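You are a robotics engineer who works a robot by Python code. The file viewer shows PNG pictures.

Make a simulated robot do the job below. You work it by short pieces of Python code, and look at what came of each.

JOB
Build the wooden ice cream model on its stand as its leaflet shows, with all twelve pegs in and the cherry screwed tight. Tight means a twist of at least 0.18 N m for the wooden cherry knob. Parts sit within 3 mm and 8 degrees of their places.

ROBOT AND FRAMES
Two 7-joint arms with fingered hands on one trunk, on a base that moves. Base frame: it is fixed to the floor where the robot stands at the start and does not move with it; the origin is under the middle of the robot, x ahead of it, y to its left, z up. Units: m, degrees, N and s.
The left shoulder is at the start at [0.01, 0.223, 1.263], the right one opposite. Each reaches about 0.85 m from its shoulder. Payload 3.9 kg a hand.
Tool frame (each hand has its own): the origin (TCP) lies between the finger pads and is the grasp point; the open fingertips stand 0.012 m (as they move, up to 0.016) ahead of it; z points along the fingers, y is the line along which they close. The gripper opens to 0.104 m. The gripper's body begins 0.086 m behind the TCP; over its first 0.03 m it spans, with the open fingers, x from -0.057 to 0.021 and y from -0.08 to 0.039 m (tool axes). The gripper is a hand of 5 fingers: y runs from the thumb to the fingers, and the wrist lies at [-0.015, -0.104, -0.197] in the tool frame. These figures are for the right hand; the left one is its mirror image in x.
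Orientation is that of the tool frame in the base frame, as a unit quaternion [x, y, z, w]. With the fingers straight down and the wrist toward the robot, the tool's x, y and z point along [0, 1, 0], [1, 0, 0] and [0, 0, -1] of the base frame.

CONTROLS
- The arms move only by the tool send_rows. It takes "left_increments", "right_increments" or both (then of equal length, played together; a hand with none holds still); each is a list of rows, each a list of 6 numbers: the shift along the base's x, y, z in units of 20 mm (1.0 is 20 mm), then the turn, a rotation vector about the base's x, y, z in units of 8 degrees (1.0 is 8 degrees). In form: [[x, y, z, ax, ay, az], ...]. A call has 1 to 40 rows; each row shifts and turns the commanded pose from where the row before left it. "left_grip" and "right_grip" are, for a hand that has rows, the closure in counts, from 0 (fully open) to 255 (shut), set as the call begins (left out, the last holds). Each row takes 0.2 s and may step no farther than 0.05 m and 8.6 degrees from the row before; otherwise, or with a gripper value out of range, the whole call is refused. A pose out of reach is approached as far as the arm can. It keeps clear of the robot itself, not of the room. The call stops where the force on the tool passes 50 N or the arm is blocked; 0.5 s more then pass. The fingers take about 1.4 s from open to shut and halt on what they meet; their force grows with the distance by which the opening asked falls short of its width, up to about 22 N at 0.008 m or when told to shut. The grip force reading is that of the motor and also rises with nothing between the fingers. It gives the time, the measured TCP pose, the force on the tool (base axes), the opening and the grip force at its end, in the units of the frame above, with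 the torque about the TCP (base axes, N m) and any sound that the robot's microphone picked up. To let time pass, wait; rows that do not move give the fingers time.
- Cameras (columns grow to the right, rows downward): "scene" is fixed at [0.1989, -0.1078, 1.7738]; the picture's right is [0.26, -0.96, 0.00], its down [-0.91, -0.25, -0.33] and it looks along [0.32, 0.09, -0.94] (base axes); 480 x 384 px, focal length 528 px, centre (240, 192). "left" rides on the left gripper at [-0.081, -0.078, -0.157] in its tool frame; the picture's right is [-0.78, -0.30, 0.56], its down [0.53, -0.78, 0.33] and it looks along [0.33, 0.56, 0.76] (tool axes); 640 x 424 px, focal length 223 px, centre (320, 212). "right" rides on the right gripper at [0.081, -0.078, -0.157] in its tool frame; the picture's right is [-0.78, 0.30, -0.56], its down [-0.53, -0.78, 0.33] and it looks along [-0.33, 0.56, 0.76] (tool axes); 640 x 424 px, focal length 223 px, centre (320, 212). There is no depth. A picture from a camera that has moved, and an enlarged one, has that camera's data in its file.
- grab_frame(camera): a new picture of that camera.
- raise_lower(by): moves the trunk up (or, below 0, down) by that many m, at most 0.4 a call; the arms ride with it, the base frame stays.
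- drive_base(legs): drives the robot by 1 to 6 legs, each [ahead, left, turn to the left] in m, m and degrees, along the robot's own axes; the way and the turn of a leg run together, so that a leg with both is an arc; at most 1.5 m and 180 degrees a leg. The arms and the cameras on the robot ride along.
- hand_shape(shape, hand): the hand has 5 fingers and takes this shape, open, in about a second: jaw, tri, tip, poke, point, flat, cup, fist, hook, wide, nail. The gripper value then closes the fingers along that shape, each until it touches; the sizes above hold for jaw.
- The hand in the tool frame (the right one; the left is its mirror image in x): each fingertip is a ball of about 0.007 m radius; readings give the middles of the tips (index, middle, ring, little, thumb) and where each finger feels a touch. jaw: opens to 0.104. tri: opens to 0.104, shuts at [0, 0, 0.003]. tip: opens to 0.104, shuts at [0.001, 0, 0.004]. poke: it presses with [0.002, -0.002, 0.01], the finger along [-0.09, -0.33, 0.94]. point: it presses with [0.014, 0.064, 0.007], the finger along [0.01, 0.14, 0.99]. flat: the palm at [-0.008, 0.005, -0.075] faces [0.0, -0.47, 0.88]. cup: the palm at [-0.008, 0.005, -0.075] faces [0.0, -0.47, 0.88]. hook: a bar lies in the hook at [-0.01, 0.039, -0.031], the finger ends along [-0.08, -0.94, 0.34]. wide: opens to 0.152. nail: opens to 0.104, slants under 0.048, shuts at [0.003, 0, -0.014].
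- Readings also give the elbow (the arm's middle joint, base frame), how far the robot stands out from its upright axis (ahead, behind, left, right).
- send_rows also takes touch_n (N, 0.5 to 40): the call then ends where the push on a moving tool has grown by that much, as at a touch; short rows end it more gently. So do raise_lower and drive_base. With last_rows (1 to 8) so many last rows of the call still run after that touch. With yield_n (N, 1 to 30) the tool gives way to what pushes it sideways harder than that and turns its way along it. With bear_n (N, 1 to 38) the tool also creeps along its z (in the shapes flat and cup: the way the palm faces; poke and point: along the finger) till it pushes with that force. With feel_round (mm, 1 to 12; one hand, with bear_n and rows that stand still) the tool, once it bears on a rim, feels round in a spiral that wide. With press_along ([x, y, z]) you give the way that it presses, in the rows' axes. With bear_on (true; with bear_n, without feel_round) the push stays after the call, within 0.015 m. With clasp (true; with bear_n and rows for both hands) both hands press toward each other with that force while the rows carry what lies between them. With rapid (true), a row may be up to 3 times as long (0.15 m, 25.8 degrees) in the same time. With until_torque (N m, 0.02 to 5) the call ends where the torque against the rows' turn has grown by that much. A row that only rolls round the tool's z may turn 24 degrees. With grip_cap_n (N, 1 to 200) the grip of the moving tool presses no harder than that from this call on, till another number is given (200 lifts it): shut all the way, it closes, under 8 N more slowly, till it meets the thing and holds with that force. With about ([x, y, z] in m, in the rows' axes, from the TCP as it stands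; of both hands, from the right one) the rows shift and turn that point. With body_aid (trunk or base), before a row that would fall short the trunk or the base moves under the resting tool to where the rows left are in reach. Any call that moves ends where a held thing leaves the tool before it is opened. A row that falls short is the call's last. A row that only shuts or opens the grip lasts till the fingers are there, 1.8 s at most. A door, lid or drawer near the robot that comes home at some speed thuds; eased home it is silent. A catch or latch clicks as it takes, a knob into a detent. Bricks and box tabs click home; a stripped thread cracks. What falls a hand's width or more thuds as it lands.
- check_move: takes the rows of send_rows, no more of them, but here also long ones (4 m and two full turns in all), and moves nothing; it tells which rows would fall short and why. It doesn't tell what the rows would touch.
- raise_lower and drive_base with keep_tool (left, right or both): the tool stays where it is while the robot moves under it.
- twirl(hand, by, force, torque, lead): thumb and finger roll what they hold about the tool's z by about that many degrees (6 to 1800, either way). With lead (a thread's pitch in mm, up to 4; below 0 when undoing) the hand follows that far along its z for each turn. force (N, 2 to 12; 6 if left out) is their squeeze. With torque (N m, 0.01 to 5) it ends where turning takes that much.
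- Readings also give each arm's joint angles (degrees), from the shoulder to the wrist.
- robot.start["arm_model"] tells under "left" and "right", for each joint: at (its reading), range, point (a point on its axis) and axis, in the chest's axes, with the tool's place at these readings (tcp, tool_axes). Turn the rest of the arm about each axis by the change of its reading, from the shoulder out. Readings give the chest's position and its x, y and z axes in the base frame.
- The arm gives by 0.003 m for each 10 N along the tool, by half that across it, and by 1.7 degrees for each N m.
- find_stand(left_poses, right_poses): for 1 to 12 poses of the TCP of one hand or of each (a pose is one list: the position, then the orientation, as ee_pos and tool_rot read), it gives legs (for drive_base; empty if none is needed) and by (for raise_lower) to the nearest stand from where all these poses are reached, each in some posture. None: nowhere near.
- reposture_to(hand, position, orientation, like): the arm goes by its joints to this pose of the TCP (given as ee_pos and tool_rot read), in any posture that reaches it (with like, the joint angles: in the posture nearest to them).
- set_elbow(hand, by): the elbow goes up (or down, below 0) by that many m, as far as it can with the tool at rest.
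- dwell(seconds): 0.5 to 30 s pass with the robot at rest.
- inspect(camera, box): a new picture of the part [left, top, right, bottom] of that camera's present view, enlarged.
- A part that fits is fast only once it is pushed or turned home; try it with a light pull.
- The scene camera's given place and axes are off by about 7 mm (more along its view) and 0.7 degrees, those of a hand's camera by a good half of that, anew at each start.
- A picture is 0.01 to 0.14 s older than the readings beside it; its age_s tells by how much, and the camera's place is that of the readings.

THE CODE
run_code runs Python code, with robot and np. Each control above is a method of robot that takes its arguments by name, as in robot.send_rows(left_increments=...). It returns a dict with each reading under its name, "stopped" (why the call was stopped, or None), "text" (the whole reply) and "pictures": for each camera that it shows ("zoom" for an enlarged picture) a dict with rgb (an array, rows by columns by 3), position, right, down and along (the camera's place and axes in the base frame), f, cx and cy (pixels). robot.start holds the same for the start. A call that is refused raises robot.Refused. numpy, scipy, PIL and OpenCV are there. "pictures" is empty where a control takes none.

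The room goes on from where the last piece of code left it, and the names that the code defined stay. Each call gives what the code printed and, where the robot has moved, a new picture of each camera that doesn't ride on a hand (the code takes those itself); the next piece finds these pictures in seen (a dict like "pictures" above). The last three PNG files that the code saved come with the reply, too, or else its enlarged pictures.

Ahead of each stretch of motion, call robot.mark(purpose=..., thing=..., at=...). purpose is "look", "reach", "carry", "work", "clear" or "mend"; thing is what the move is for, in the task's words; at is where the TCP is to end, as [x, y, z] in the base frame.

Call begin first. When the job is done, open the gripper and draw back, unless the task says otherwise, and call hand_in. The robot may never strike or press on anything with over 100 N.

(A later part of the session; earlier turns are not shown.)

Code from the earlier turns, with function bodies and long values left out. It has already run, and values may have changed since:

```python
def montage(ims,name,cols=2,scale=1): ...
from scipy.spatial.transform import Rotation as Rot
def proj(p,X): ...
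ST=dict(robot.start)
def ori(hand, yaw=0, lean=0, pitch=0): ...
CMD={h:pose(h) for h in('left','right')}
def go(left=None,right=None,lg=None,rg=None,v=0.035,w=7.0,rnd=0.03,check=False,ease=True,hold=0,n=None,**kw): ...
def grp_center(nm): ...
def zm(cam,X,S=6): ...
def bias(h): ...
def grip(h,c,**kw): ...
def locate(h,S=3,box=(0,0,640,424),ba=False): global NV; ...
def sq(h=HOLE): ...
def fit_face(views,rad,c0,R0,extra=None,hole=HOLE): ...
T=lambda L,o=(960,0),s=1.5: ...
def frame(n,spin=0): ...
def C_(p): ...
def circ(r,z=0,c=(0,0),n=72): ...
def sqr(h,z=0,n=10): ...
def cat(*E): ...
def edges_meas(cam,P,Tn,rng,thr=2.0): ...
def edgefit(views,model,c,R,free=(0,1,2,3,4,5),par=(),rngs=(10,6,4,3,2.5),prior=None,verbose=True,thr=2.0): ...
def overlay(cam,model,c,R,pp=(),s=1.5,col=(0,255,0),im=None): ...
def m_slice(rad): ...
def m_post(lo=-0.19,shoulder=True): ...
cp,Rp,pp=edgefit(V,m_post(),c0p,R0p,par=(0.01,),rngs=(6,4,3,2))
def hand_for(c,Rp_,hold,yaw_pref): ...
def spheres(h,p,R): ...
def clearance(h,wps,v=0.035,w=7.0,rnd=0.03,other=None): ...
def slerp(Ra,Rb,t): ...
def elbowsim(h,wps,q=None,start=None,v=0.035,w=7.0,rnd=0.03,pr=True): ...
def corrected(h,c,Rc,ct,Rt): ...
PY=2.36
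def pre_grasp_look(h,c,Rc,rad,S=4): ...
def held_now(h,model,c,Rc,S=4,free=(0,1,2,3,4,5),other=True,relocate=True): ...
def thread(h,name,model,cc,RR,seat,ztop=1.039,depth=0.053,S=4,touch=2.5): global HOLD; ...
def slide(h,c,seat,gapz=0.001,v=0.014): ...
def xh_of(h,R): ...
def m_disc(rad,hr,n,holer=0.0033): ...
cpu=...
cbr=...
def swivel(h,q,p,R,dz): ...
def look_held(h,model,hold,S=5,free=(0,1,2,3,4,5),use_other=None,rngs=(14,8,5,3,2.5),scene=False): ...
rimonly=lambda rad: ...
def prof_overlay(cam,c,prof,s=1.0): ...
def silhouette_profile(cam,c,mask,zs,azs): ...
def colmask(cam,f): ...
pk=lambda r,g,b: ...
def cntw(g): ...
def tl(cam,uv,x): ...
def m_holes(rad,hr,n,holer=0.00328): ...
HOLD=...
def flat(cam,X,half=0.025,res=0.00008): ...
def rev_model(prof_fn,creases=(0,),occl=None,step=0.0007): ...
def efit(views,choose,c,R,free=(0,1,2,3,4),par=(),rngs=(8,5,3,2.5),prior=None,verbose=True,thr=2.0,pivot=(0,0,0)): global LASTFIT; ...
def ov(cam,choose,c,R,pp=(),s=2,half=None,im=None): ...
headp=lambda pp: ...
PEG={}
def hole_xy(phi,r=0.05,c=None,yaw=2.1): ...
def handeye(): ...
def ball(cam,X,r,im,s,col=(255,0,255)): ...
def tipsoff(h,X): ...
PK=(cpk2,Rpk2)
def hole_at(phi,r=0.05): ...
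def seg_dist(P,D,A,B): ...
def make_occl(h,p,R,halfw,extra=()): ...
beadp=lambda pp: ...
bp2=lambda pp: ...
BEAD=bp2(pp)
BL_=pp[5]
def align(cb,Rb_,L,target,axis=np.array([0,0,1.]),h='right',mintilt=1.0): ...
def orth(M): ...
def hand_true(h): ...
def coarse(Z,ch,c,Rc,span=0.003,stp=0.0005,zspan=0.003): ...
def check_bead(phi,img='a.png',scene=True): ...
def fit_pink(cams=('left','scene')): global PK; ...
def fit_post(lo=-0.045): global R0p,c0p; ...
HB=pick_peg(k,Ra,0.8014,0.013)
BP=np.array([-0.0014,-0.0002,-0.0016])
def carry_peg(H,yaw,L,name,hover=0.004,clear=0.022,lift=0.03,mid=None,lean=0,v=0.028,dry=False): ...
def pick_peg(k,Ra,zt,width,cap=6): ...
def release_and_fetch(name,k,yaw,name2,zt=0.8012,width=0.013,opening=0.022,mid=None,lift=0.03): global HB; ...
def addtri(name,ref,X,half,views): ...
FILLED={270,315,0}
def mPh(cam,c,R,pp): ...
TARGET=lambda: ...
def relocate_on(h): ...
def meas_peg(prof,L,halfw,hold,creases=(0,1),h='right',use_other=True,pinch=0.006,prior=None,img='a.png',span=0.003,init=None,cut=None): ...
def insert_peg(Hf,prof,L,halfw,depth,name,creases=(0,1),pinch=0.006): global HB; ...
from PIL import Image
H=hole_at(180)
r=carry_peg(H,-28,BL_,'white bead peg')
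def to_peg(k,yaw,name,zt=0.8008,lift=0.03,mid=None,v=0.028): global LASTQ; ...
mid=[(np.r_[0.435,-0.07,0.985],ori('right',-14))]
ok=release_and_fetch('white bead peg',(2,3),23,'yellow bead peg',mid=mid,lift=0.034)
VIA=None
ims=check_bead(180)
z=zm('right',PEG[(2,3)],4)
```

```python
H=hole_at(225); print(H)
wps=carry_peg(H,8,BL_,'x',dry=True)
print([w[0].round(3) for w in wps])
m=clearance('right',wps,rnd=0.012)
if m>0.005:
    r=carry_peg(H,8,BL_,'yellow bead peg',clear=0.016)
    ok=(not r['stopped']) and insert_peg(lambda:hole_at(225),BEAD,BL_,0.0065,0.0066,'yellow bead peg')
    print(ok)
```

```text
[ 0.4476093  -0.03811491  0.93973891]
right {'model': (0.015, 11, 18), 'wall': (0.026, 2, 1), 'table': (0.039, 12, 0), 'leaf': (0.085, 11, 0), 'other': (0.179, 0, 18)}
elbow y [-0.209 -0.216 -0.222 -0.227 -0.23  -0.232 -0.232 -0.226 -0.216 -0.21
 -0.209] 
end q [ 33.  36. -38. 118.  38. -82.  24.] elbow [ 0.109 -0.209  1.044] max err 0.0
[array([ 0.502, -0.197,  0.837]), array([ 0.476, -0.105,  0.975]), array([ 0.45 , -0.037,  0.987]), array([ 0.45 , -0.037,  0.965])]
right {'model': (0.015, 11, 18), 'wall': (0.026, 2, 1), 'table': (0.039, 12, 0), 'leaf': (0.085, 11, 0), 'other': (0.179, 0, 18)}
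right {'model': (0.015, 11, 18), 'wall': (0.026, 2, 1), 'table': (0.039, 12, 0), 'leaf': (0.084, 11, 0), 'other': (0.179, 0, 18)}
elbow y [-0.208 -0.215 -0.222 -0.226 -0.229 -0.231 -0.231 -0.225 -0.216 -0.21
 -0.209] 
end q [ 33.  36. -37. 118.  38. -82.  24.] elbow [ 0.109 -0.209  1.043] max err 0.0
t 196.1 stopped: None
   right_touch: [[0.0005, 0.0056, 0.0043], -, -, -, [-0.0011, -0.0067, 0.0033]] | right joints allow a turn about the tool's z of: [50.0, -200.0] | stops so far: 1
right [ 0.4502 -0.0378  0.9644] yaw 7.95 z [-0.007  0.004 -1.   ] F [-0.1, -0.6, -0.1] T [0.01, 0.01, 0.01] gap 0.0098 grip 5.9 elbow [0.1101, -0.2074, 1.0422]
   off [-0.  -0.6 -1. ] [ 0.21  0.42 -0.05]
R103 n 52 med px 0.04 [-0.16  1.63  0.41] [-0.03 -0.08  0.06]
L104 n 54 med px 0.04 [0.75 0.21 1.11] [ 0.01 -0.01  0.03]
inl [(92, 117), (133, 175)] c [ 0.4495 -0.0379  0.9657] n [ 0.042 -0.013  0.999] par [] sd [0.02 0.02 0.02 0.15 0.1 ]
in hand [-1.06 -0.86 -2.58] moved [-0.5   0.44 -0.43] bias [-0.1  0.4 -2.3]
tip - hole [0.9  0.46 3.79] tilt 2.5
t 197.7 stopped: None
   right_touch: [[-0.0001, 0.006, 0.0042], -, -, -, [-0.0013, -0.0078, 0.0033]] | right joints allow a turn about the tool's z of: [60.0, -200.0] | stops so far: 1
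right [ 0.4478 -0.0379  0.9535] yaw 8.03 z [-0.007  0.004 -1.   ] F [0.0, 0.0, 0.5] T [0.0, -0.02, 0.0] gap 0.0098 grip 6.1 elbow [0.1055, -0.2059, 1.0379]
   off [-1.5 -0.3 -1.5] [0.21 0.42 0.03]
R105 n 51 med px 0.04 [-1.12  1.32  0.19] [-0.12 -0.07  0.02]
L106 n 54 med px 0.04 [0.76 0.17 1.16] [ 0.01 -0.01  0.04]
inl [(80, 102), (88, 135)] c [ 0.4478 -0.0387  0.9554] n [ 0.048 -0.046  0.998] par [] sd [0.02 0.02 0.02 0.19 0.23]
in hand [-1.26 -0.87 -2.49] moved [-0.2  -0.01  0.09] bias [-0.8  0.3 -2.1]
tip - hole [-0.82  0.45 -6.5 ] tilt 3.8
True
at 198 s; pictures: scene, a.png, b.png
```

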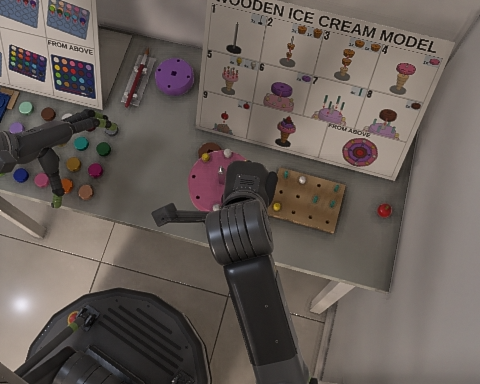

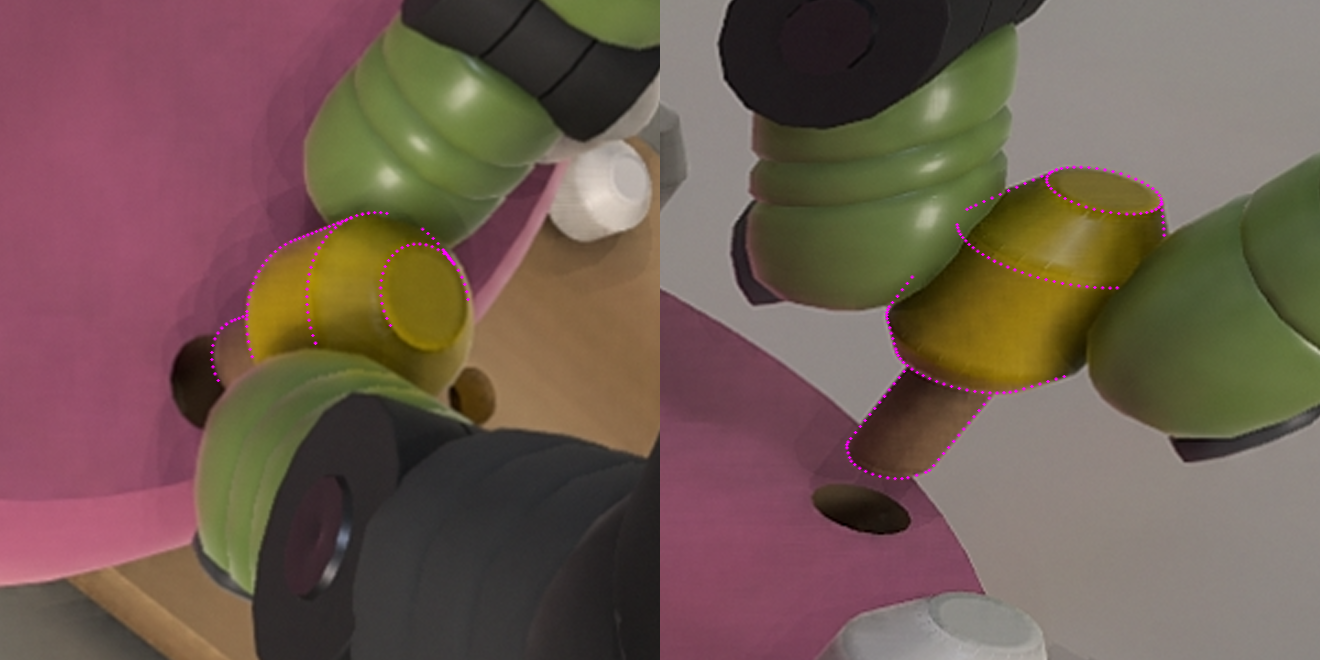

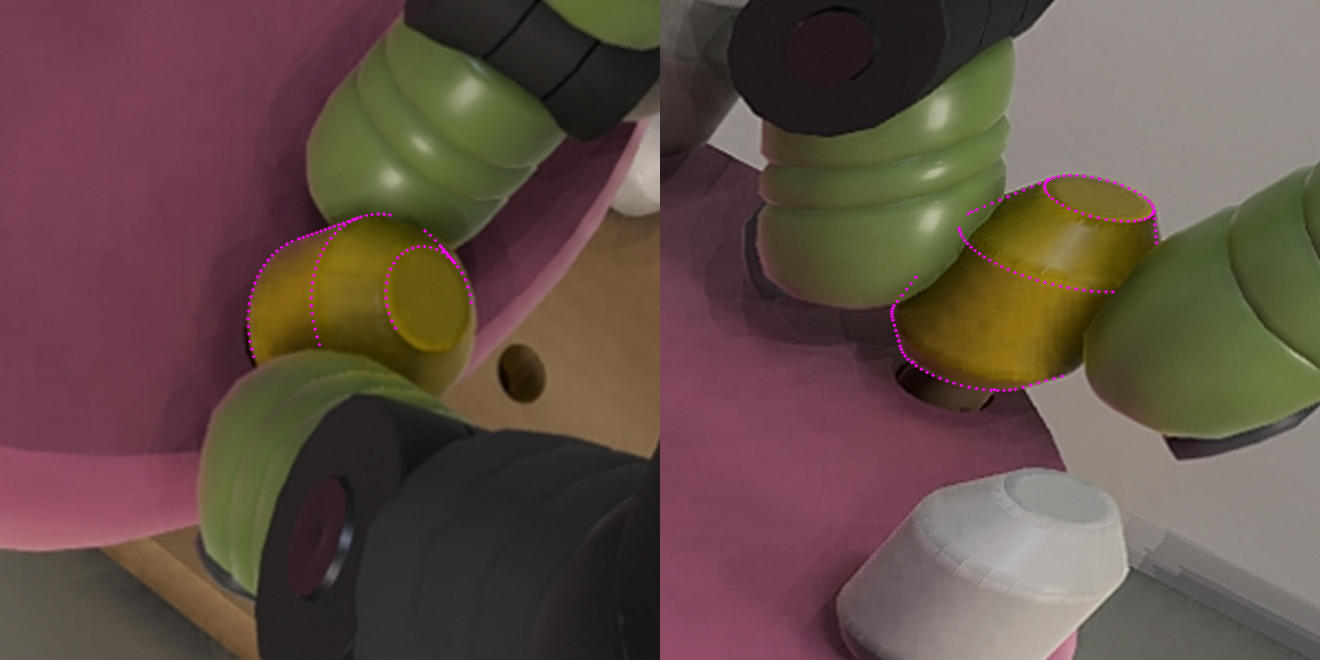

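```python
FILLED.add(225)
mid=None
for yaw in (42,55,70):
    VIA=[(np.r_[0.475,-0.105,0.982],ori('right',yaw*0.6)),(np.r_[0.51,-0.125,0.92],ori('right',yaw))]
    wps,a,Ra=to_peg((2,0),yaw,'x',0.8012,lift=0.03,mid=None)
    print('final',end=' '); clearance('right',wps+[(a,Ra)],rnd=0.012)
VIA=None
H=hole_at(135); print(H)
sv=CMD['right']
for yaw in (92,):
    Rb=ori('right',yaw); ph=H+[0,0,BL_+0.004]-Rb@HB[0]-BP
    Ra=ori('right',55); CMD['right']=(a,Ra)
    w=[(a+[0,0,0.03],Ra),(np.r_[0.505,-0.12,0.90],Ra),(np.r_[0.455,-0.10,0.982],ori('right',70)),(np.r_[0.425,-0.02,0.987],ori('right',85)),(ph+[0,0,0.02],Rb),(ph,Rb),(ph-[0,0,0.012],Rb)]
    clearance('right',w,rnd=0.012); elbowsim('right',w,q=LASTQ,rnd=0.012)
CMD['right']=sv
```

```text
right {'model': (0.011, 6, 19), 'wall': (0.074, 2, 12), 'table': (0.057, 12, 19), 'leaf': (0.091, 9, 19), 'other': (0.178, 0, 0)}
elbow y [-0.207 -0.21  -0.223 -0.232 -0.235 -0.229 -0.221 -0.212 -0.203 -0.194
 -0.187 -0.184] 
end q [ 35.  30. -40.  72.  69. -59. -46.] elbow [ 0.136 -0.184  1.034] max err 0.0
final right {'model': (0.011, 6, 18), 'wall': (0.074, 2, 12), 'table': (0.034, 12, 20), 'leaf': (0.08, 9, 20), 'other': (0.178, 0, 0)}
right {'model': (0.008, 6, 22), 'wall': (0.061, 2, 15), 'table': (0.057, 12, 22), 'leaf': (0.089, 9, 22), 'other': (0.178, 0, 0)}
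elbow y [-0.207 -0.21  -0.221 -0.229 -0.235 -0.237 -0.232 -0.225 -0.217 -0.208
 -0.199 -0.19  -0.182 -0.179] 
end q [ 39.  28. -40.  65.  76. -66. -63.] elbow [ 0.157 -0.179  1.042] max err 0.0
final right {'model': (0.008, 6, 22), 'wall': (0.061, 2, 16), 'table': (0.034, 12, 24), 'leaf': (0.078, 9, 24), 'other': (0.178, 0, 0)}
right {'model': (0.005, 6, 27), 'wall': (0.051, 2, 20), 'table': (0.057, 12, 27), 'leaf': (0.089, 9, 27), 'other': (0.178, 0, 0)}
elbow y [-0.207 -0.21  -0.22  -0.228 -0.233 -0.236 -0.237 -0.233 -0.226 -0.219
 -0.209 -0.2   -0.191 -0.182 -0.173 -0.17 ] 
end q [ 44.  25. -42.  55.  81. -74. -80.] elbow [ 0.186 -0.17   1.055] max err 0.0
final right {'model': (0.005, 6, 26), 'wall': (0.051, 2, 20), 'table': (0.034, 12, 28), 'leaf': (0.078, 9, 28), 'other': (0.178, 0, 0)}
[0.44080451 0.03226677 0.94007556]
right {'model': (0.007, 12, 23), 'wall': (0.065, 2, 7), 'table': (0.039, 12, 0), 'leaf': (0.08, 9, 0), 'other': (0.158, 11, 23)}
elbow y [-0.183 -0.192 -0.203 -0.213 -0.222 -0.23  -0.235 -0.23  -0.222 -0.208
 -0.19  -0.185 -0.184] 
end q [ 47.  27. -47.  92.  85. -90. -61.] elbow [ 0.19  -0.184  1.072] max err 0.0
at 198 s; pictures: none, as the robot has not moved
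```

```python
VIA=[(np.r_[0.475,-0.105,0.982],ori('right',25)),(np.r_[0.51,-0.122,0.92],ori('right',40))]
ok=release_and_fetch('yellow bead peg',(2,0),40,'last yellow bead peg',mid=None,lift=0.03,opening=0.0205); VIA=None
print(ok)
locate('left'); V=fit_pink(); print(PK[0].round(4),Rot.from_matrix(PK[1]).as_euler('xyz',degrees=True).round(2))
ims=check_bead(225)
montage(ims,'a.png',2)
z=zm('right',PEG[(2,0)],4); Image.fromarray(z['rgb']).save('b.png')
```

```text
t 199.3 stopped: None
   left_mean force: [-0.22, -0.07, 0.01] | right_mean force: [-0.08, 0.11, 0.13] | right joints allow a turn about the tool's z of: [60.0, -200.0] | stops so far: 1
right [ 0.4477 -0.0382  0.9535] yaw 7.95 z [-0.007  0.004 -1.   ] F [-0.4, -0.8, -0.2] T [0.01, 0.04, 0.05] gap 0.0193 grip 0.2 elbow [0.1055, -0.2059, 1.0379]
[[-0.0002, 0.0163, 0.0033], [-0.0079, -0.003, -0.0485], [-0.0255, -0.0078, -0.0586], [-0.0364, -0.0077, -0.0616], [0.0002, -0.0183, 0.0031]]
right {'model': (0.011, 6, 16), 'wall': (0.08, 2, 11), 'table': (0.057, 12, 18), 'leaf': (0.091, 9, 18), 'other': (0.178, 0, 0)}
elbow y [-0.207 -0.211 -0.225 -0.234 -0.232 -0.224 -0.214 -0.205 -0.195 -0.187
 -0.185] 
end q [ 34.  30. -40.  73.  67. -58. -43.] elbow [ 0.134 -0.185  1.033] max err 0.0001
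t 202.2 stopped: None
   right joints allow a turn about the tool's z of: [190.0, -70.0] | stops so far: 1
right [ 0.5051 -0.096   0.8269] yaw 40.2 z [-0.007 -0.001 -1.   ] F [-0.2, -0.8, 0.3] T [-0.02, 0.03, 0.0] gap 0.0193 grip 0.0 elbow [0.1332, -0.188, 1.0381]
   off [-0.3 -0.3 -1.6] [-0.06  0.41  0.2 ]
R107 n 28 med px 0.06 [-1.17 -0.    0.51] [ 0.01 -0.1   0.04]
t 203.4 stopped: None
   right joints allow a turn about the tool's z of: [180.0, -60.0] | stops so far: 1
right [ 0.5067 -0.0968  0.8063] yaw 40.2 z [-0.007 -0.001 -1.   ] F [-0.4, 0.0, -0.2] T [0.02, 0.0, 0.0] gap 0.0193 grip 0.1 elbow [0.1332, -0.1823, 1.0327]
   off [ 1.1 -0.7 -0.5] [-0.06  0.41  0.2 ]
R108 n 25 med px 0.06 [-0.91  0.7  -0.3 ] [-0.02  0.01  0.06]
tips mid - target: across -0.71 along 0.71 z 0.03 bias [ 0.  -0.2 -2.1]
t 204.8 stopped: None
   left_mean force: [-0.2, -0.06, 0.11] | right_mean force: [0.24, 0.22, 0.26] | right_touch: [[0.001, 0.005, 0.0039], -, -, -, [0.0011, -0.0079, 0.0031]] | right joints allow a turn about the tool's z of: [180.0, -60.0] | stops so far: 1
right [ 0.5067 -0.0969  0.8066] yaw 40.2 z [-0.007 -0.001 -1.   ] F [-0.1, 0.2, 0.6] T [0.0, -0.03, 0.03] gap 0.0089 grip 5.9 elbow [0.1318, -0.1861, 1.0333]
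[[0.0014, 0.0113, 0.0042], [-0.0089, -0.0041, -0.0524], [-0.0253, -0.0074, -0.061], [-0.036, -0.0073, -0.0666], [-0.0005, -0.0138, 0.0018]]
True
L109 n 54 med px 0.04 [0.77 0.2  1.09] [ 0.   -0.01  0.03]
inl 170 / 224 c [4.793e-01 6.000e-04 9.399e-01] n [-5.0e-04 -2.4e-03  1.0e+00] yaw 4.57 par [] sd [0.03 0.03 0.04 0.04 0.06 0.05]
[4.793e-01 6.000e-04 9.399e-01] [ 0.13 -0.04  4.57]
inl [(130, 184), (156, 193)] c [ 0.447  -0.0376  0.9534] n [-0.004 -0.008  1.   ] par [] sd [0.03 0.03 0.02 0.21 0.19]
phi 225 top over hole [ 0.11 -0.19 13.66] tilt 0.5
at 205 s; pictures: scene, a.png, b.png
```

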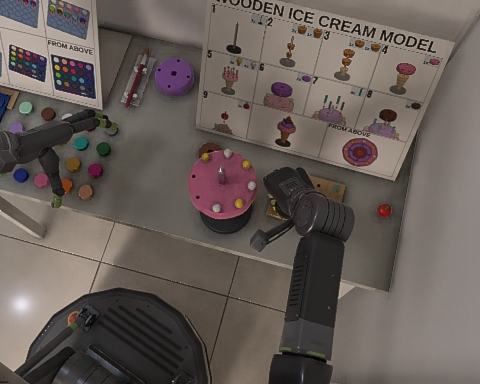

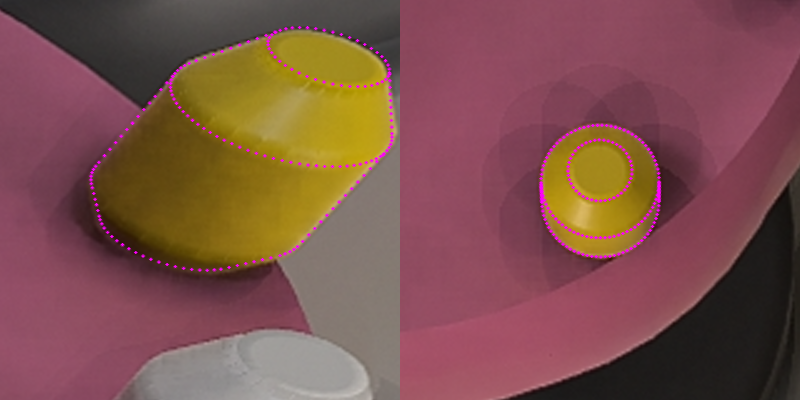

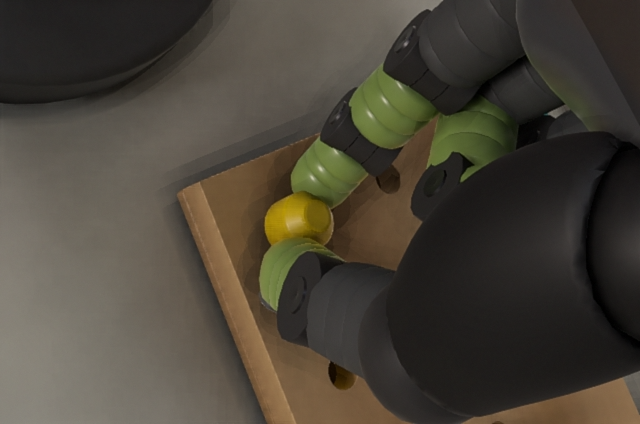

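```python
H=hole_at(135); Rb=ori('right',90); ph=H+[0,0,BL_+0.004]-Rb@HB[0]-BP; p0,Ra=CMD['right']
w=[(p0+[0,0,0.03],Ra),(np.r_[0.508,-0.122,0.90],Ra),(np.r_[0.46,-0.105,0.985],ori('right',55)),(np.r_[0.425,-0.03,0.992],ori('right',78)),(ph+[-0.003,0,0.024],Rb),(ph,Rb)]
m=clearance('right',w,rnd=0.012); elbowsim('right',w,rnd=0.012)
assert m>0.006
robot.mark(purpose='carry',thing='last yellow bead peg',at=(ph-[0,0,0.011]).tolist())
r=go(right=w,rnd=0.012,v=0.028,hold=1)
cb,Rb_,HB1=meas_peg(BEAD,BL_,0.0065,HB,span=0.0025)
print(LASTFIT['per']); e=cb+Rb_@[0,0,-BL_]-H; print(e*1e3,np.degrees(np.arccos(Rb_[2,2])))
z=zm('scene',H+[0,0,0.015],6); Image.fromarray(z['rgb']).save('b.png')
```

```text
right {'model': (0.012, 6, 1), 'wall': (0.077, 2, 9), 'table': (0.039, 12, 0), 'leaf': (0.082, 9, 0), 'other': (0.159, 11, 25)}
elbow y [-0.186 -0.193 -0.204 -0.214 -0.224 -0.233 -0.239 -0.236 -0.232 -0.226
 -0.212 -0.193 -0.185 -0.184] 
end q [ 48.  27. -45.  93.  84. -91. -58.] elbow [ 0.192 -0.184  1.073] max err 0.0
t 208.4 stopped: None
   right_touch: [[0.0008, 0.0054, 0.0041], -, -, -, [0.0012, -0.0079, 0.0028]] | right joints allow a turn about the tool's z of: [120.0, -130.0] | stops so far: 1
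right [0.4435 0.0335 0.9644] yaw 90.12 z [-0.01  -0.002 -1.   ] F [1.0, 0.6, 0.0] T [0.02, 0.01, 0.02] gap 0.0075 grip 5.7 elbow [0.1942, -0.1792, 1.0708]
   off [ 0.1 -1.  -1.2] [-0.11  0.57  0.11]
R110 n 7 med px 0.05 [-0.96 -0.21  0.22] [ 0.05 -0.1   0.02]
inl 87 / 112 c [4.796e-01 7.000e-04 9.397e-01] n [-5.0e-04 -2.4e-03  1.0e+00] yaw 4.57 par [] sd [0.08 0.05 0.16]
camera shift by the scoop [-0.33 -0.08  0.24]
L111 n 54 med px 0.04 [0.8  0.17 1.17] [ 0.01 -0.01  0.03]
inl [(121, 144), (46, 51)] c [0.4415 0.0339 0.9649] n [-0.002  0.055  0.998] par [] sd [0.02 0.02 0.04 0.13 0.11]
in hand [ 1.48 -1.2  -1.53] moved [0.74 0.1  0.61] bias [-0.4  0.6 -2.2]
[(121, 144), (46, 51)]
[ 0.34636915 -0.3414247   2.83240042] 3.1642185378964633
at 208 s; pictures: scene, a.png, b.png
```

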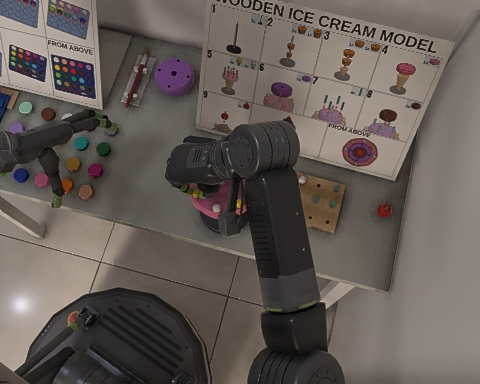

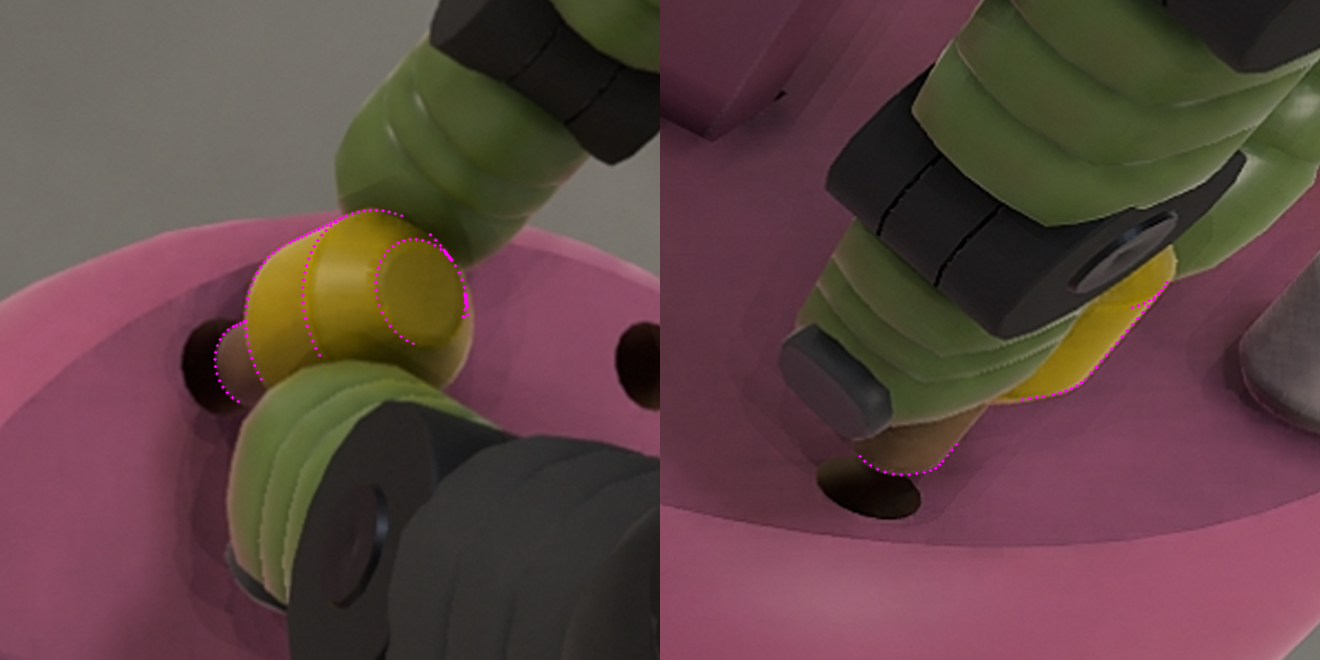

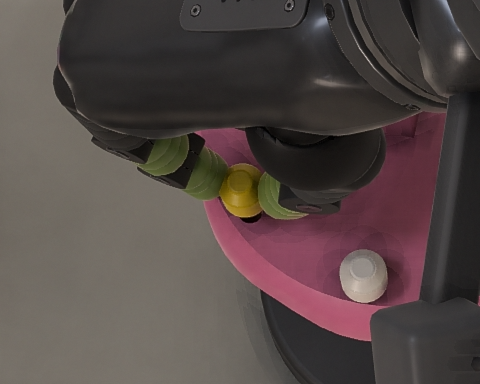

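```python
def push_peg(H,cb,Rb_,prof,L,halfw,depth,name,creases=(0,1),pinch=0.006,mintilt=4):
    global HB
    p1,Rr=align(cb,Rb_,L,H+[0,0,0.0012],mintilt=mintilt)
    robot.mark(purpose='work',thing=name+' into its hole',at=(p1-[0,0,depth+0.0012]).tolist())
    r=go(right=[(p1,Rr),(p1-[0,0,depth+0.0012],Rr)],v=0.002,rnd=0.0002,ease=False,touch_n=2.5,hold=1)
    cb,Rb_,HB=meas_peg(prof,L,halfw,HB,creases=creases,pinch=pinch,cut=H[2]+0.0004,img='b.png',span=0.002)
    e=cb+Rb_@[0,0,-L]-H; print('tip - hole',(e*1e3).round(2),'tilt',np.degrees(np.arccos(Rb_[2,2])).round(1))
    return r,e
HB=HB1
r,e=push_peg(H,cb,Rb_,BEAD,BL_,0.0065,0.0066,'last yellow bead peg')
mid=[(np.r_[0.45,0.02,1.03],ori('right',85))]
VIA=[(np.r_[0.53,-0.09,1.02],ori('right',50)),(np.r_[0.57,-0.13,0.92],ori('right',36))]
wps,a,Ra=to_peg((0,1),36,'x',0.8012,lift=0.05,mid=mid)
clearance('right',wps+[(a,Ra)],rnd=0.012)
```

```text
t 209.7 stopped: None
   right_touch: [[0.0011, 0.0055, 0.0039], -, -, -, [0.0011, -0.0076, 0.0029]] | right joints allow a turn about the tool's z of: [130.0, -130.0] | stops so far: 1
right [0.4429 0.0349 0.9549] yaw 90.12 z [-0.008 -0.002 -1.   ] F [-0.4, 0.4, 0.2] T [-0.01, 0.03, 0.01] gap 0.0075 grip 6.0 elbow [0.1908, -0.1826, 1.0707]
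   off [-0.1  0.  -1.2] [-0.11  0.46  0.11]
R112 n 6 med px 0.04 [-0.78  0.2   1.3 ] [ 0.03 -0.07  0.04]
inl 62 / 112 c [4.798e-01 6.000e-04 9.400e-01] n [-5.0e-04 -2.4e-03  1.0e+00] yaw 4.57 par [] sd [0.1  0.05 0.18]
camera shift by the scoop [-0.46 -0.03 -0.08]
L113 n 54 med px 0.04 [2.17 0.91 0.18] [-0.08 -0.11  0.15]
inl [(115, 121), (20, 25)] c [0.4409 0.0339 0.9556] n [0.02  0.075 0.997] par [] sd [0.03 0.03 0.06 0.3  0.2 ]
in hand [ 1.24 -1.02 -1.22] moved [-0.24  0.19  0.31] bias [-0.9  0.  -1.7]
tip - hole [-0.78 -0.82 -6.4 ] tilt 4.5
right {'model': (0.014, 12, 0), 'wall': (0.072, 2, 25), 'table': (0.057, 12, 28), 'leaf': (0.034, 9, 28), 'other': (0.158, 11, 0)}
elbow y [-0.182 -0.185 -0.191 -0.198 -0.203 -0.207 -0.21  -0.212 -0.21  -0.205
 -0.198 -0.19  -0.18  -0.17  -0.161 -0.157] 
end q [ 45.  21. -38.  49.  69. -57. -53.] elbow [ 0.202 -0.157  1.057] max err 0.0
right {'model': (0.014, 12, 0), 'wall': (0.072, 2, 25), 'table': (0.034, 12, 29), 'leaf': (0.023, 9, 29), 'other': (0.158, 11, 0)}
at 210 s; pictures: scene, b.png
```

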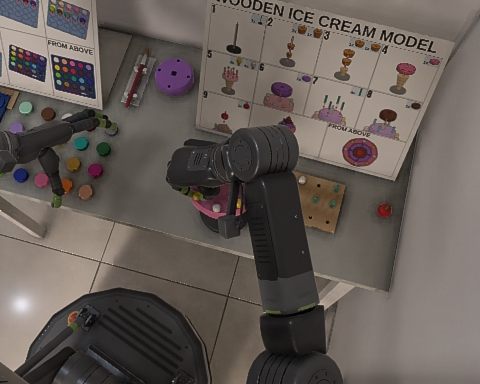

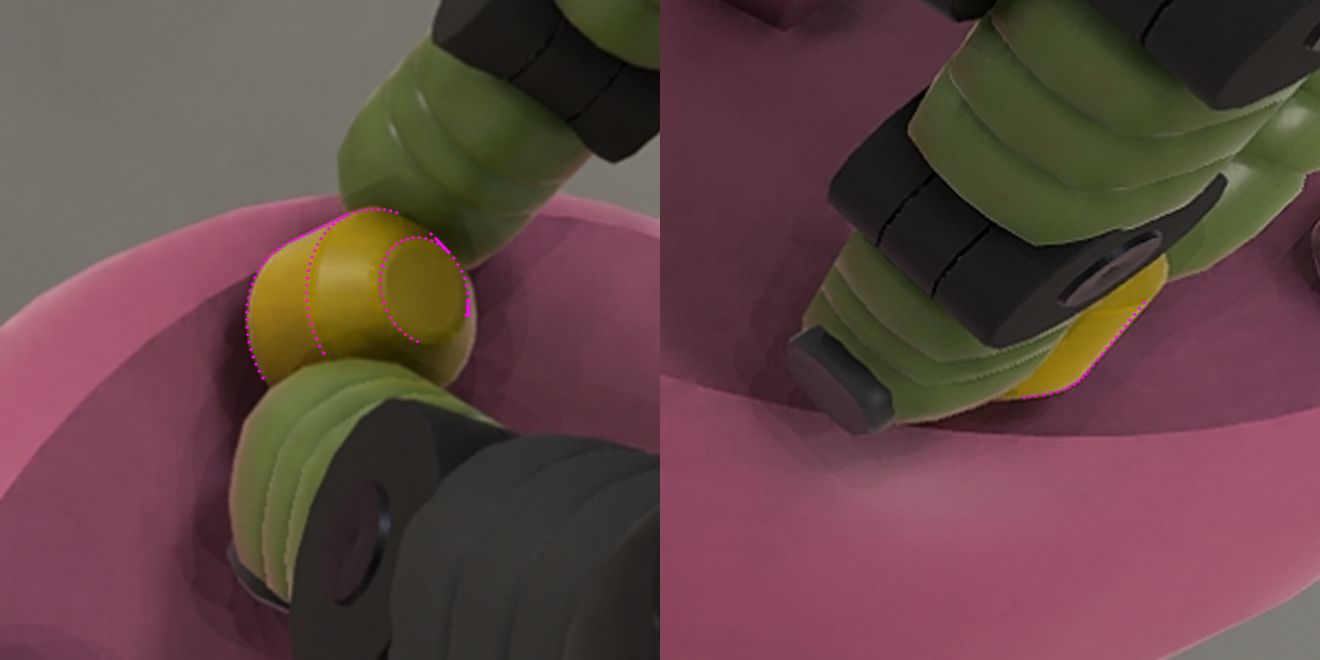

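```python
FILLED.add(135)
mid=[(np.r_[0.452,0.02,1.035],ori('right',82))]
VIA=[(np.r_[0.535,-0.085,1.035],ori('right',45)),(np.r_[0.572,-0.135,0.93],ori('right',31))]
wps,a,Ra=to_peg((0,1),31,'x',0.8012,lift=0.05,mid=mid)
m=clearance('right',wps+[(a,Ra)],rnd=0.012); assert m>0.005
ok=release_and_fetch('last yellow bead peg',(0,1),31,'last white bead peg',mid=mid,lift=0.05,opening=0.0195); VIA=None
print(ok)
locate('left'); V=fit_pink(); print(PK[0].round(4),Rot.from_matrix(PK[1]).as_euler('xyz',degrees=True).round(2))
ims=check_bead(135)
montage(ims,'a.png',2)
z=zm('right',PEG[(0,1)],4); Image.fromarray(z['rgb']).save('b.png')
```

```text
right {'model': (0.014, 12, 0), 'wall': (0.076, 2, 24), 'table': (0.057, 12, 30), 'leaf': (0.036, 11, 30), 'other': (0.158, 11, 0)}
elbow y [-0.182 -0.185 -0.19  -0.198 -0.203 -0.207 -0.21  -0.212 -0.212 -0.209
 -0.205 -0.199 -0.191 -0.182 -0.172 -0.163 -0.16 ] 
end q [ 44.  22. -38.  53.  66. -55. -45.] elbow [ 0.194 -0.16   1.052] max err 0.0
right {'model': (0.011, 0, 31), 'wall': (0.077, 2, 24), 'table': (0.034, 12, 31), 'leaf': (0.025, 11, 31), 'other': (0.158, 11, 0)}
t 211.3 stopped: None
   left_mean force: [0.01, -0.02, 0.02] | right_mean force: [-0.09, 0.12, 0.04] | right joints allow a turn about the tool's z of: [130.0, -130.0] | stops so far: 1
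right [0.443  0.0348 0.9549] yaw 90.12 z [-0.008 -0.002 -1.   ] F [-0.2, -0.1, -0.3] T [0.04, 0.02, -0.02] gap 0.0208 grip 0.0 elbow [0.1908, -0.1826, 1.0707]
[[-0.0002, 0.0179, 0.0039], [-0.0082, -0.0047, -0.0489], [-0.0248, -0.0069, -0.0561], [-0.0356, -0.0075, -0.0628], [0.0005, -0.0182, 0.0028]]
right {'model': (0.014, 12, 0), 'wall': (0.076, 2, 24), 'table': (0.057, 12, 30), 'leaf': (0.036, 11, 30), 'other': (0.158, 11, 0)}
elbow y [-0.182 -0.184 -0.19  -0.197 -0.202 -0.206 -0.209 -0.211 -0.212 -0.209
 -0.205 -0.199 -0.191 -0.182 -0.172 -0.163 -0.159] 
end q [ 44.  22. -38.  52.  66. -55. -45.] elbow [ 0.194 -0.159  1.053] max err 0.0
t 215.5 stopped: None
   right joints allow a turn about the tool's z of: [140.0, -30.0] | stops so far: 1
right [ 0.5722 -0.1321  0.8271] yaw 31.18 z [-0.008  0.002 -1.   ] F [-0.6, -0.6, 0.4] T [-0.02, -0.04, 0.04] gap 0.0207 grip 0.1 elbow [0.1922, -0.169, 1.0567]
   off [-0.2 -0.7 -1.4] [0.13 0.46 0.18]
R114 n 33 med px 0.05 [-0.87  1.19  0.02] [-0.01  0.12  0.12]
t 216.8 stopped: None
   right joints allow a turn about the tool's z of: [130.0, -20.0] | stops so far: 1
right [ 0.5721 -0.1335  0.8049] yaw 31.18 z [-0.008 -0.002 -1.   ] F [-0.3, -0.3, -0.2] T [-0.01, -0.01, 0.0] gap 0.0207 grip 0.0 elbow [0.1979, -0.1629, 1.0526]
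   off [-0.3 -2.3 -2.3] [-0.13  0.47  0.18]
R115 n 29 med px 0.07 [-0.22  0.1   0.48] [-0.09  0.    0.  ]
tips mid - target: across 0.29 along 0.77 z -0.11 bias [-0.3 -0.1 -2.6]
t 218.0 stopped: None
   left_mean force: [0.05, -0.03, 0.18] | right_mean force: [-0.1, -0.17, 0.03] | right_touch: [[0.001, 0.0072, 0.0029], -, -, -, [-0.0006, -0.0058, 0.0031]] | right joints allow a turn about the tool's z of: [130.0, -20.0] | stops so far: 1
right [ 0.5723 -0.1336  0.8052] yaw 31.18 z [-0.007 -0.001 -1.   ] F [0.1, 0.7, -0.1] T [0.02, -0.05, 0.01] gap 0.0097 grip 6.2 elbow [0.1979, -0.1629, 1.0526]
[[0.0015, 0.0127, 0.0041], [-0.0073, -0.0024, -0.0498], [-0.0241, -0.0074, -0.06], [-0.037, -0.0083, -0.0652], [-0.0002, -0.0128, 0.0029]]
True
L116 n 53 med px 0.04 [2.17 0.9  0.1 ] [-0.08 -0.11  0.15]
inl 136 / 184 c [4.793e-01 7.000e-04 9.399e-01] n [-3.0e-04 -1.9e-03  1.0e+00] yaw 4.29 par [] sd [0.04 0.04 0.04 0.04 0.06 0.07]
[4.793e-01 7.000e-04 9.399e-01] [ 0.11 -0.02  4.29]
inl [(153, 187), (168, 193)] c [0.4411 0.033  0.9534] n [ 0.005 -0.022  1.   ] par [] sd [0.02 0.03 0.02 0.2  0.14]
phi 135 top over hole [-0.24 -0.26 13.42] tilt 1.3
at 218 s; pictures: scene, a.png, b.png
```

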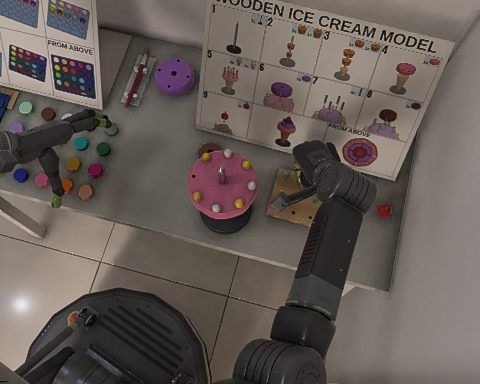

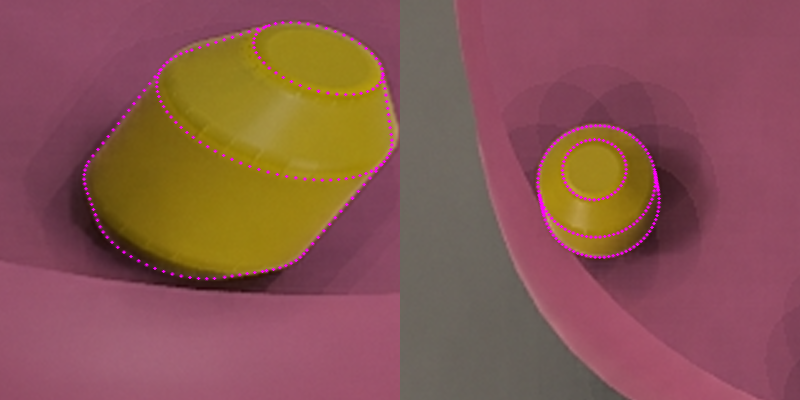

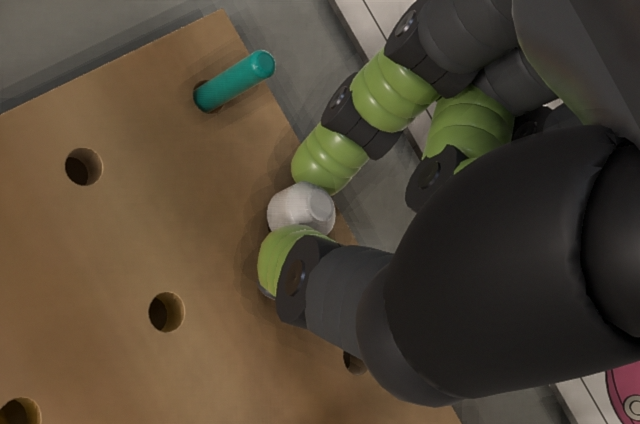

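```python
H=hole_at(90); Rb=ori('right',46); ph=H+[0,0,BL_+0.004]-Rb@HB[0]-BP; p0,Ra=CMD['right']
w=[(p0+[0,0,0.04],Ra),(np.r_[0.568,-0.125,0.93],Ra),(np.r_[0.535,-0.05,1.035],ori('right',38)),(np.r_[0.49,0.035,1.04],ori('right',44)),(ph+[0,0,0.04],Rb),(ph,Rb)]
m=clearance('right',w,rnd=0.012); elbowsim('right',w,rnd=0.012)
assert m>0.006
robot.mark(purpose='carry',thing='last white bead peg',at=(ph-[0,0,0.011]).tolist())
r=go(right=w,rnd=0.012,v=0.028,hold=1)
ok=(not r['stopped']) and insert_peg(lambda:hole_at(90),BEAD,BL_,0.0065,0.0066,'last white bead peg')
print(ok)
```

```text
right {'model': (0.012, 0, 0), 'wall': (0.079, 2, 0), 'table': (0.04, 12, 0), 'leaf': (0.027, 11, 0), 'other': (0.147, 11, 26)}
elbow y [-0.164 -0.173 -0.183 -0.192 -0.199 -0.202 -0.204 -0.205 -0.204 -0.2
 -0.194 -0.189 -0.185 -0.183 -0.182] 
end q [ 43.  27. -46. 105.  59. -77. -11.] elbow [ 0.174 -0.182  1.056] max err 0.0
t 222.6 stopped: None
   right_touch: [[0.0008, 0.0077, 0.0042], -, -, -, [0.0012, -0.0064, 0.0038]] | right joints allow a turn about the tool's z of: [80.0, -170.0] | stops so far: 1
right [0.478  0.0496 0.9647] yaw 45.95 z [-0.006  0.002 -1.   ] F [-0.2, -0.3, -0.3] T [0.01, 0.02, 0.0] gap 0.009 grip 6.1 elbow [0.1772, -0.1865, 1.0554]
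   off [ 0.4 -2.2 -0.7] [ 0.13  0.32 -0.05]
R117 n 16 med px 0.06 [-0.51 -0.32 -0.27] [0.03 0.01 0.03]
L118 n 46 med px 0.04 [2.07 0.94 0.16] [-0.08 -0.11  0.15]
inl [(110, 147), (135, 179)] c [0.4771 0.0517 0.9652] n [0.063 0.042 0.997] par [] sd [0.02 0.01 0.02 0.11 0.12]
in hand [ 0.83  0.89 -1.7 ] moved [1.1  2.19 0.63] bias [-0.6 -1.4 -1.9]
tip - hole [0.17 0.24 3.15] tilt 4.3
t 223.5 stopped: None
   right_touch: [[0.0012, 0.0073, 0.0034], -, -, -, [0.0011, -0.0057, 0.0034]] | right joints allow a turn about the tool's z of: [90.0, -170.0] | stops so far: 1
right [0.4749 0.0482 0.9646] yaw 45.98 z [ 0.055  0.036 -0.998] F [0.2, 0.1, 0.1] T [0.0, 0.02, 0.01] gap 0.009 grip 6.3 elbow [0.1589, -0.1904, 1.0517]
   off [-1.2 -2.5 -0.3] [-0.33  0.43 -0.05]
R119 n 16 med px 0.03 [-0.37  0.39  1.07] [ 0.04 -0.08  0.04]
L120 n 49 med px 0.04 [2.18 0.97 0.11] [-0.07 -0.11  0.15]
inl [(100, 147), (99, 180)] c [0.4749 0.0504 0.9654] n [0.008 0.009 1.   ] par [] sd [0.01 0.01 0.02 0.11 0.1 ]
in hand [ 0.88  0.81 -1.82] moved [ 0.05 -0.07 -0.12] bias [-1.  -1.4 -1.4]
tip - hole [-0.84 -0.35  3.23] tilt 0.7
t 225.1 stopped: None
   right_touch: [[0.0007, 0.0068, 0.0031], -, -, -, [0.0001, -0.0053, 0.0034]] | right joints allow a turn about the tool's z of: [100.0, -170.0] | stops so far: 1
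right [0.4771 0.0493 0.9529] yaw 45.98 z [ 0.055  0.036 -0.998] F [0.8, -0.3, -0.6] T [0.0, 0.01, 0.01] gap 0.0106 grip 5.3 elbow [0.1533, -0.1883, 1.0487]
   off [ 0.2 -1.7 -2.1] [-0.33  0.43 -0.05]
R121 n 12 med px 0.06 [-0.43  0.19 -0.54] [-0.03 -0.    0.03]
L122 n 47 med px 0.04 [2.1  0.78 0.08] [-0.09 -0.11  0.15]
inl [(86, 127), (125, 142)] c [0.4766 0.051  0.9545] n [0.011 0.024 1.   ] par [] sd [0.02 0.02 0.02 0.17 0.16]
in hand [ 0.63  1.09 -2.31] moved [-0.25  0.28 -0.49] bias [-0.4 -1.2 -2.9]
tip - hole [ 0.86 -0.06 -7.68] tilt 1.5
True
at 225 s; pictures: scene, a.png, b.png
```

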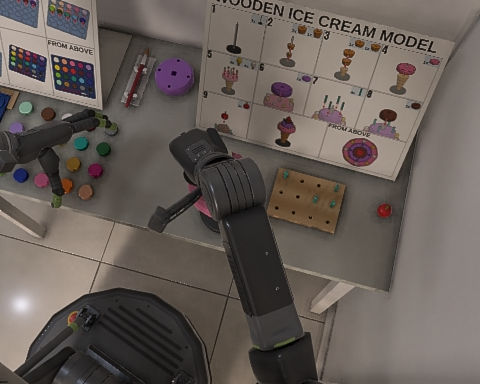

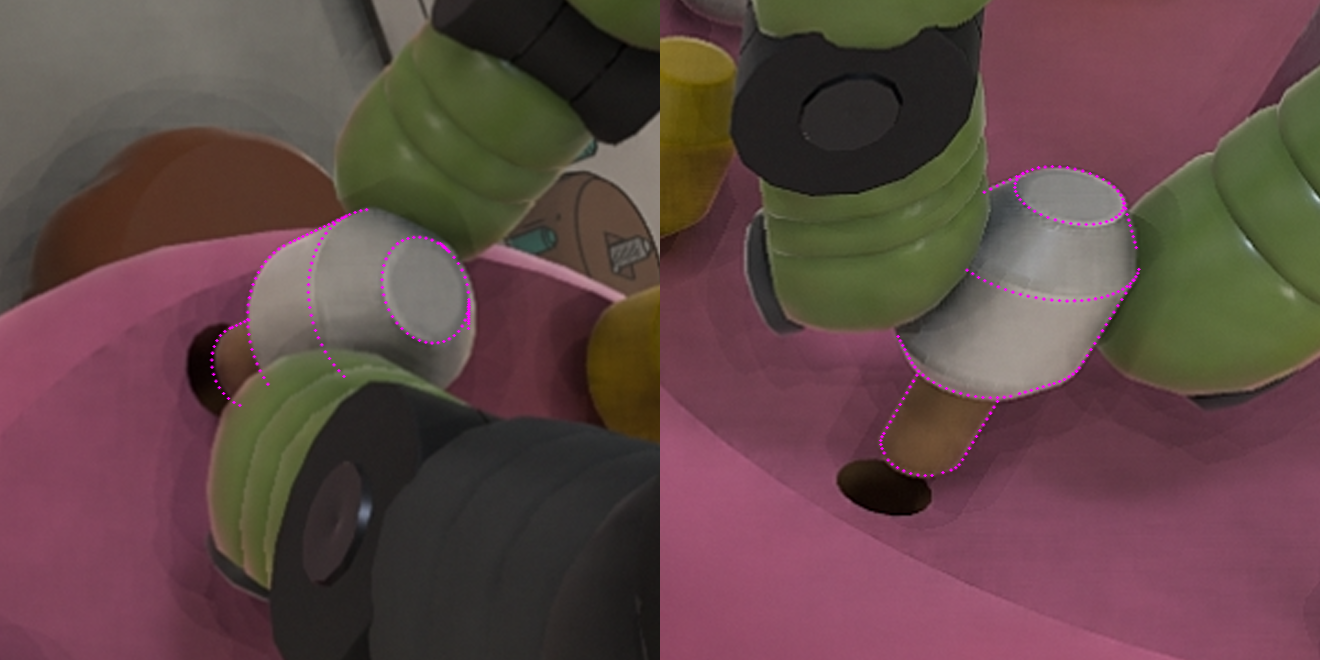

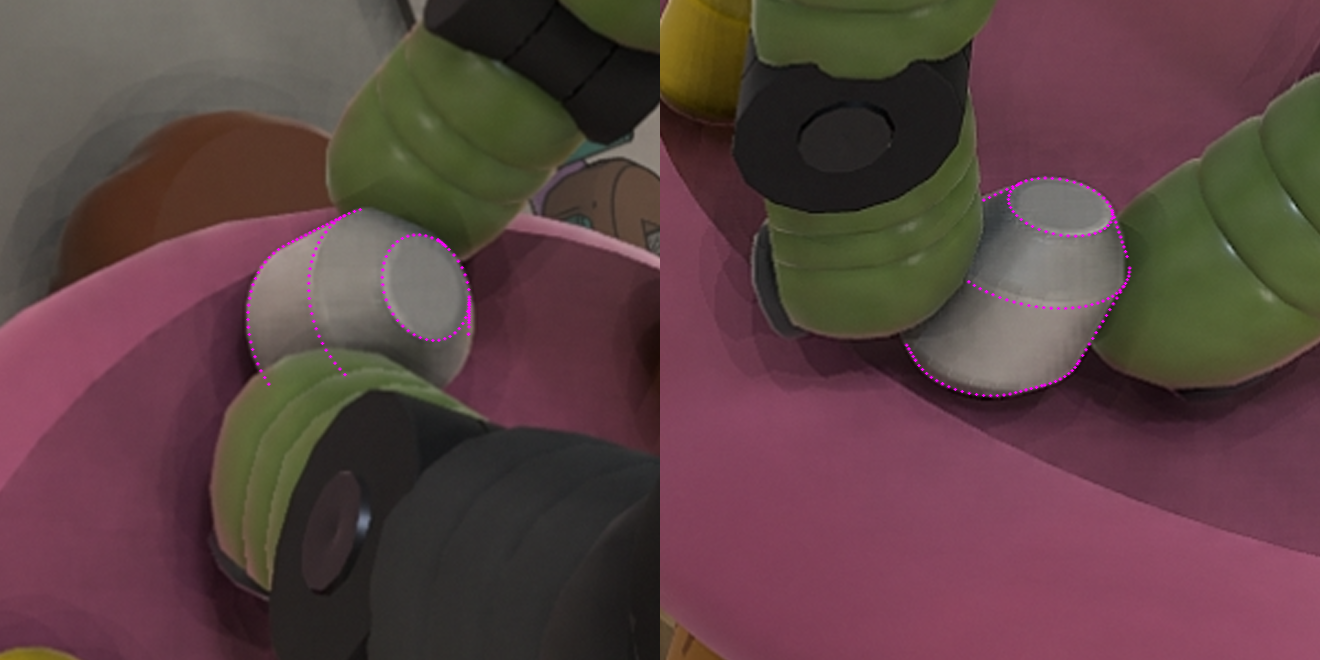

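```python
FILLED.add(90)
print(cpu,cbr,cp,PY,HOLD if 'HOLD' in globals() else None)
```

```text
[0.72966894 0.18335128 0.81029875] [0.57831492 0.06044033 0.80631548] [4.79201561e-01 2.65857415e-04 9.89299356e-01] 2.36 (array([ 0.00080603, -0.00232417, -0.01107116]), array([[-0.03161812,  0.91347769, -0.40565848],
       [ 0.99925931,  0.03779682,  0.00722737],
       [ 0.02193464, -0.4051295 , -0.91399615]]))
at 225 s; pictures: none, as the robot has not moved
```

```python
locate('left')
A=C_(zm('left',cpu-[0,0,0.012],6)); B=C_(zm('left',cbr-[0,0,0.012],6)); S_=C_(zm('scene',cpu,3))
from PIL import ImageDraw
def rings(v,c,lst,s=2):
    im=Image.fromarray(v['rgb']).resize((v['rgb'].shape[1]*s,v['rgb'].shape[0]*s),Image.LANCZOS); d=ImageDraw.Draw(im)
    for (r_,dz,col) in lst:
        t=np.linspace(0,2*np.pi,90); P=c+np.c_[r_*np.cos(t),r_*np.sin(t),np.full(90,dz)]
        for u,w_ in proj(v,P): d.ellipse([u*s-1,w_*s-1,u*s+1,w_*s+1],fill=col)
    return im
rings(A,cpu,[(0.037,0,'yellow'),(0.0415,-0.012,'cyan'),(0.037,-0.03,'red')]).save('a.png')
rings(B,cbr,[(0.021,0,'yellow'),(0.0245,-0.011,'cyan'),(0.021,-0.026,'red')]).save('b.png')
rings(S_,cpu,[(0.037,0,'yellow'),(0.066,-0.01,'cyan')]).save('c.png')
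print(ST['chest position'],ST['left_joint angles'],ST['left_elbow'])
```

```text
L123 n 47 med px 0.04 [2.1  0.78 0.09] [-0.09 -0.11  0.15]
[0.0453, 0.2402, 1.2638] [70.0, 61.3, -112.3, 130.1, 2.3, -42.7, 125.7] [0.3901, 0.6547, 1.1995]
at 225 s; pictures: a.png, b.png, c.png
```

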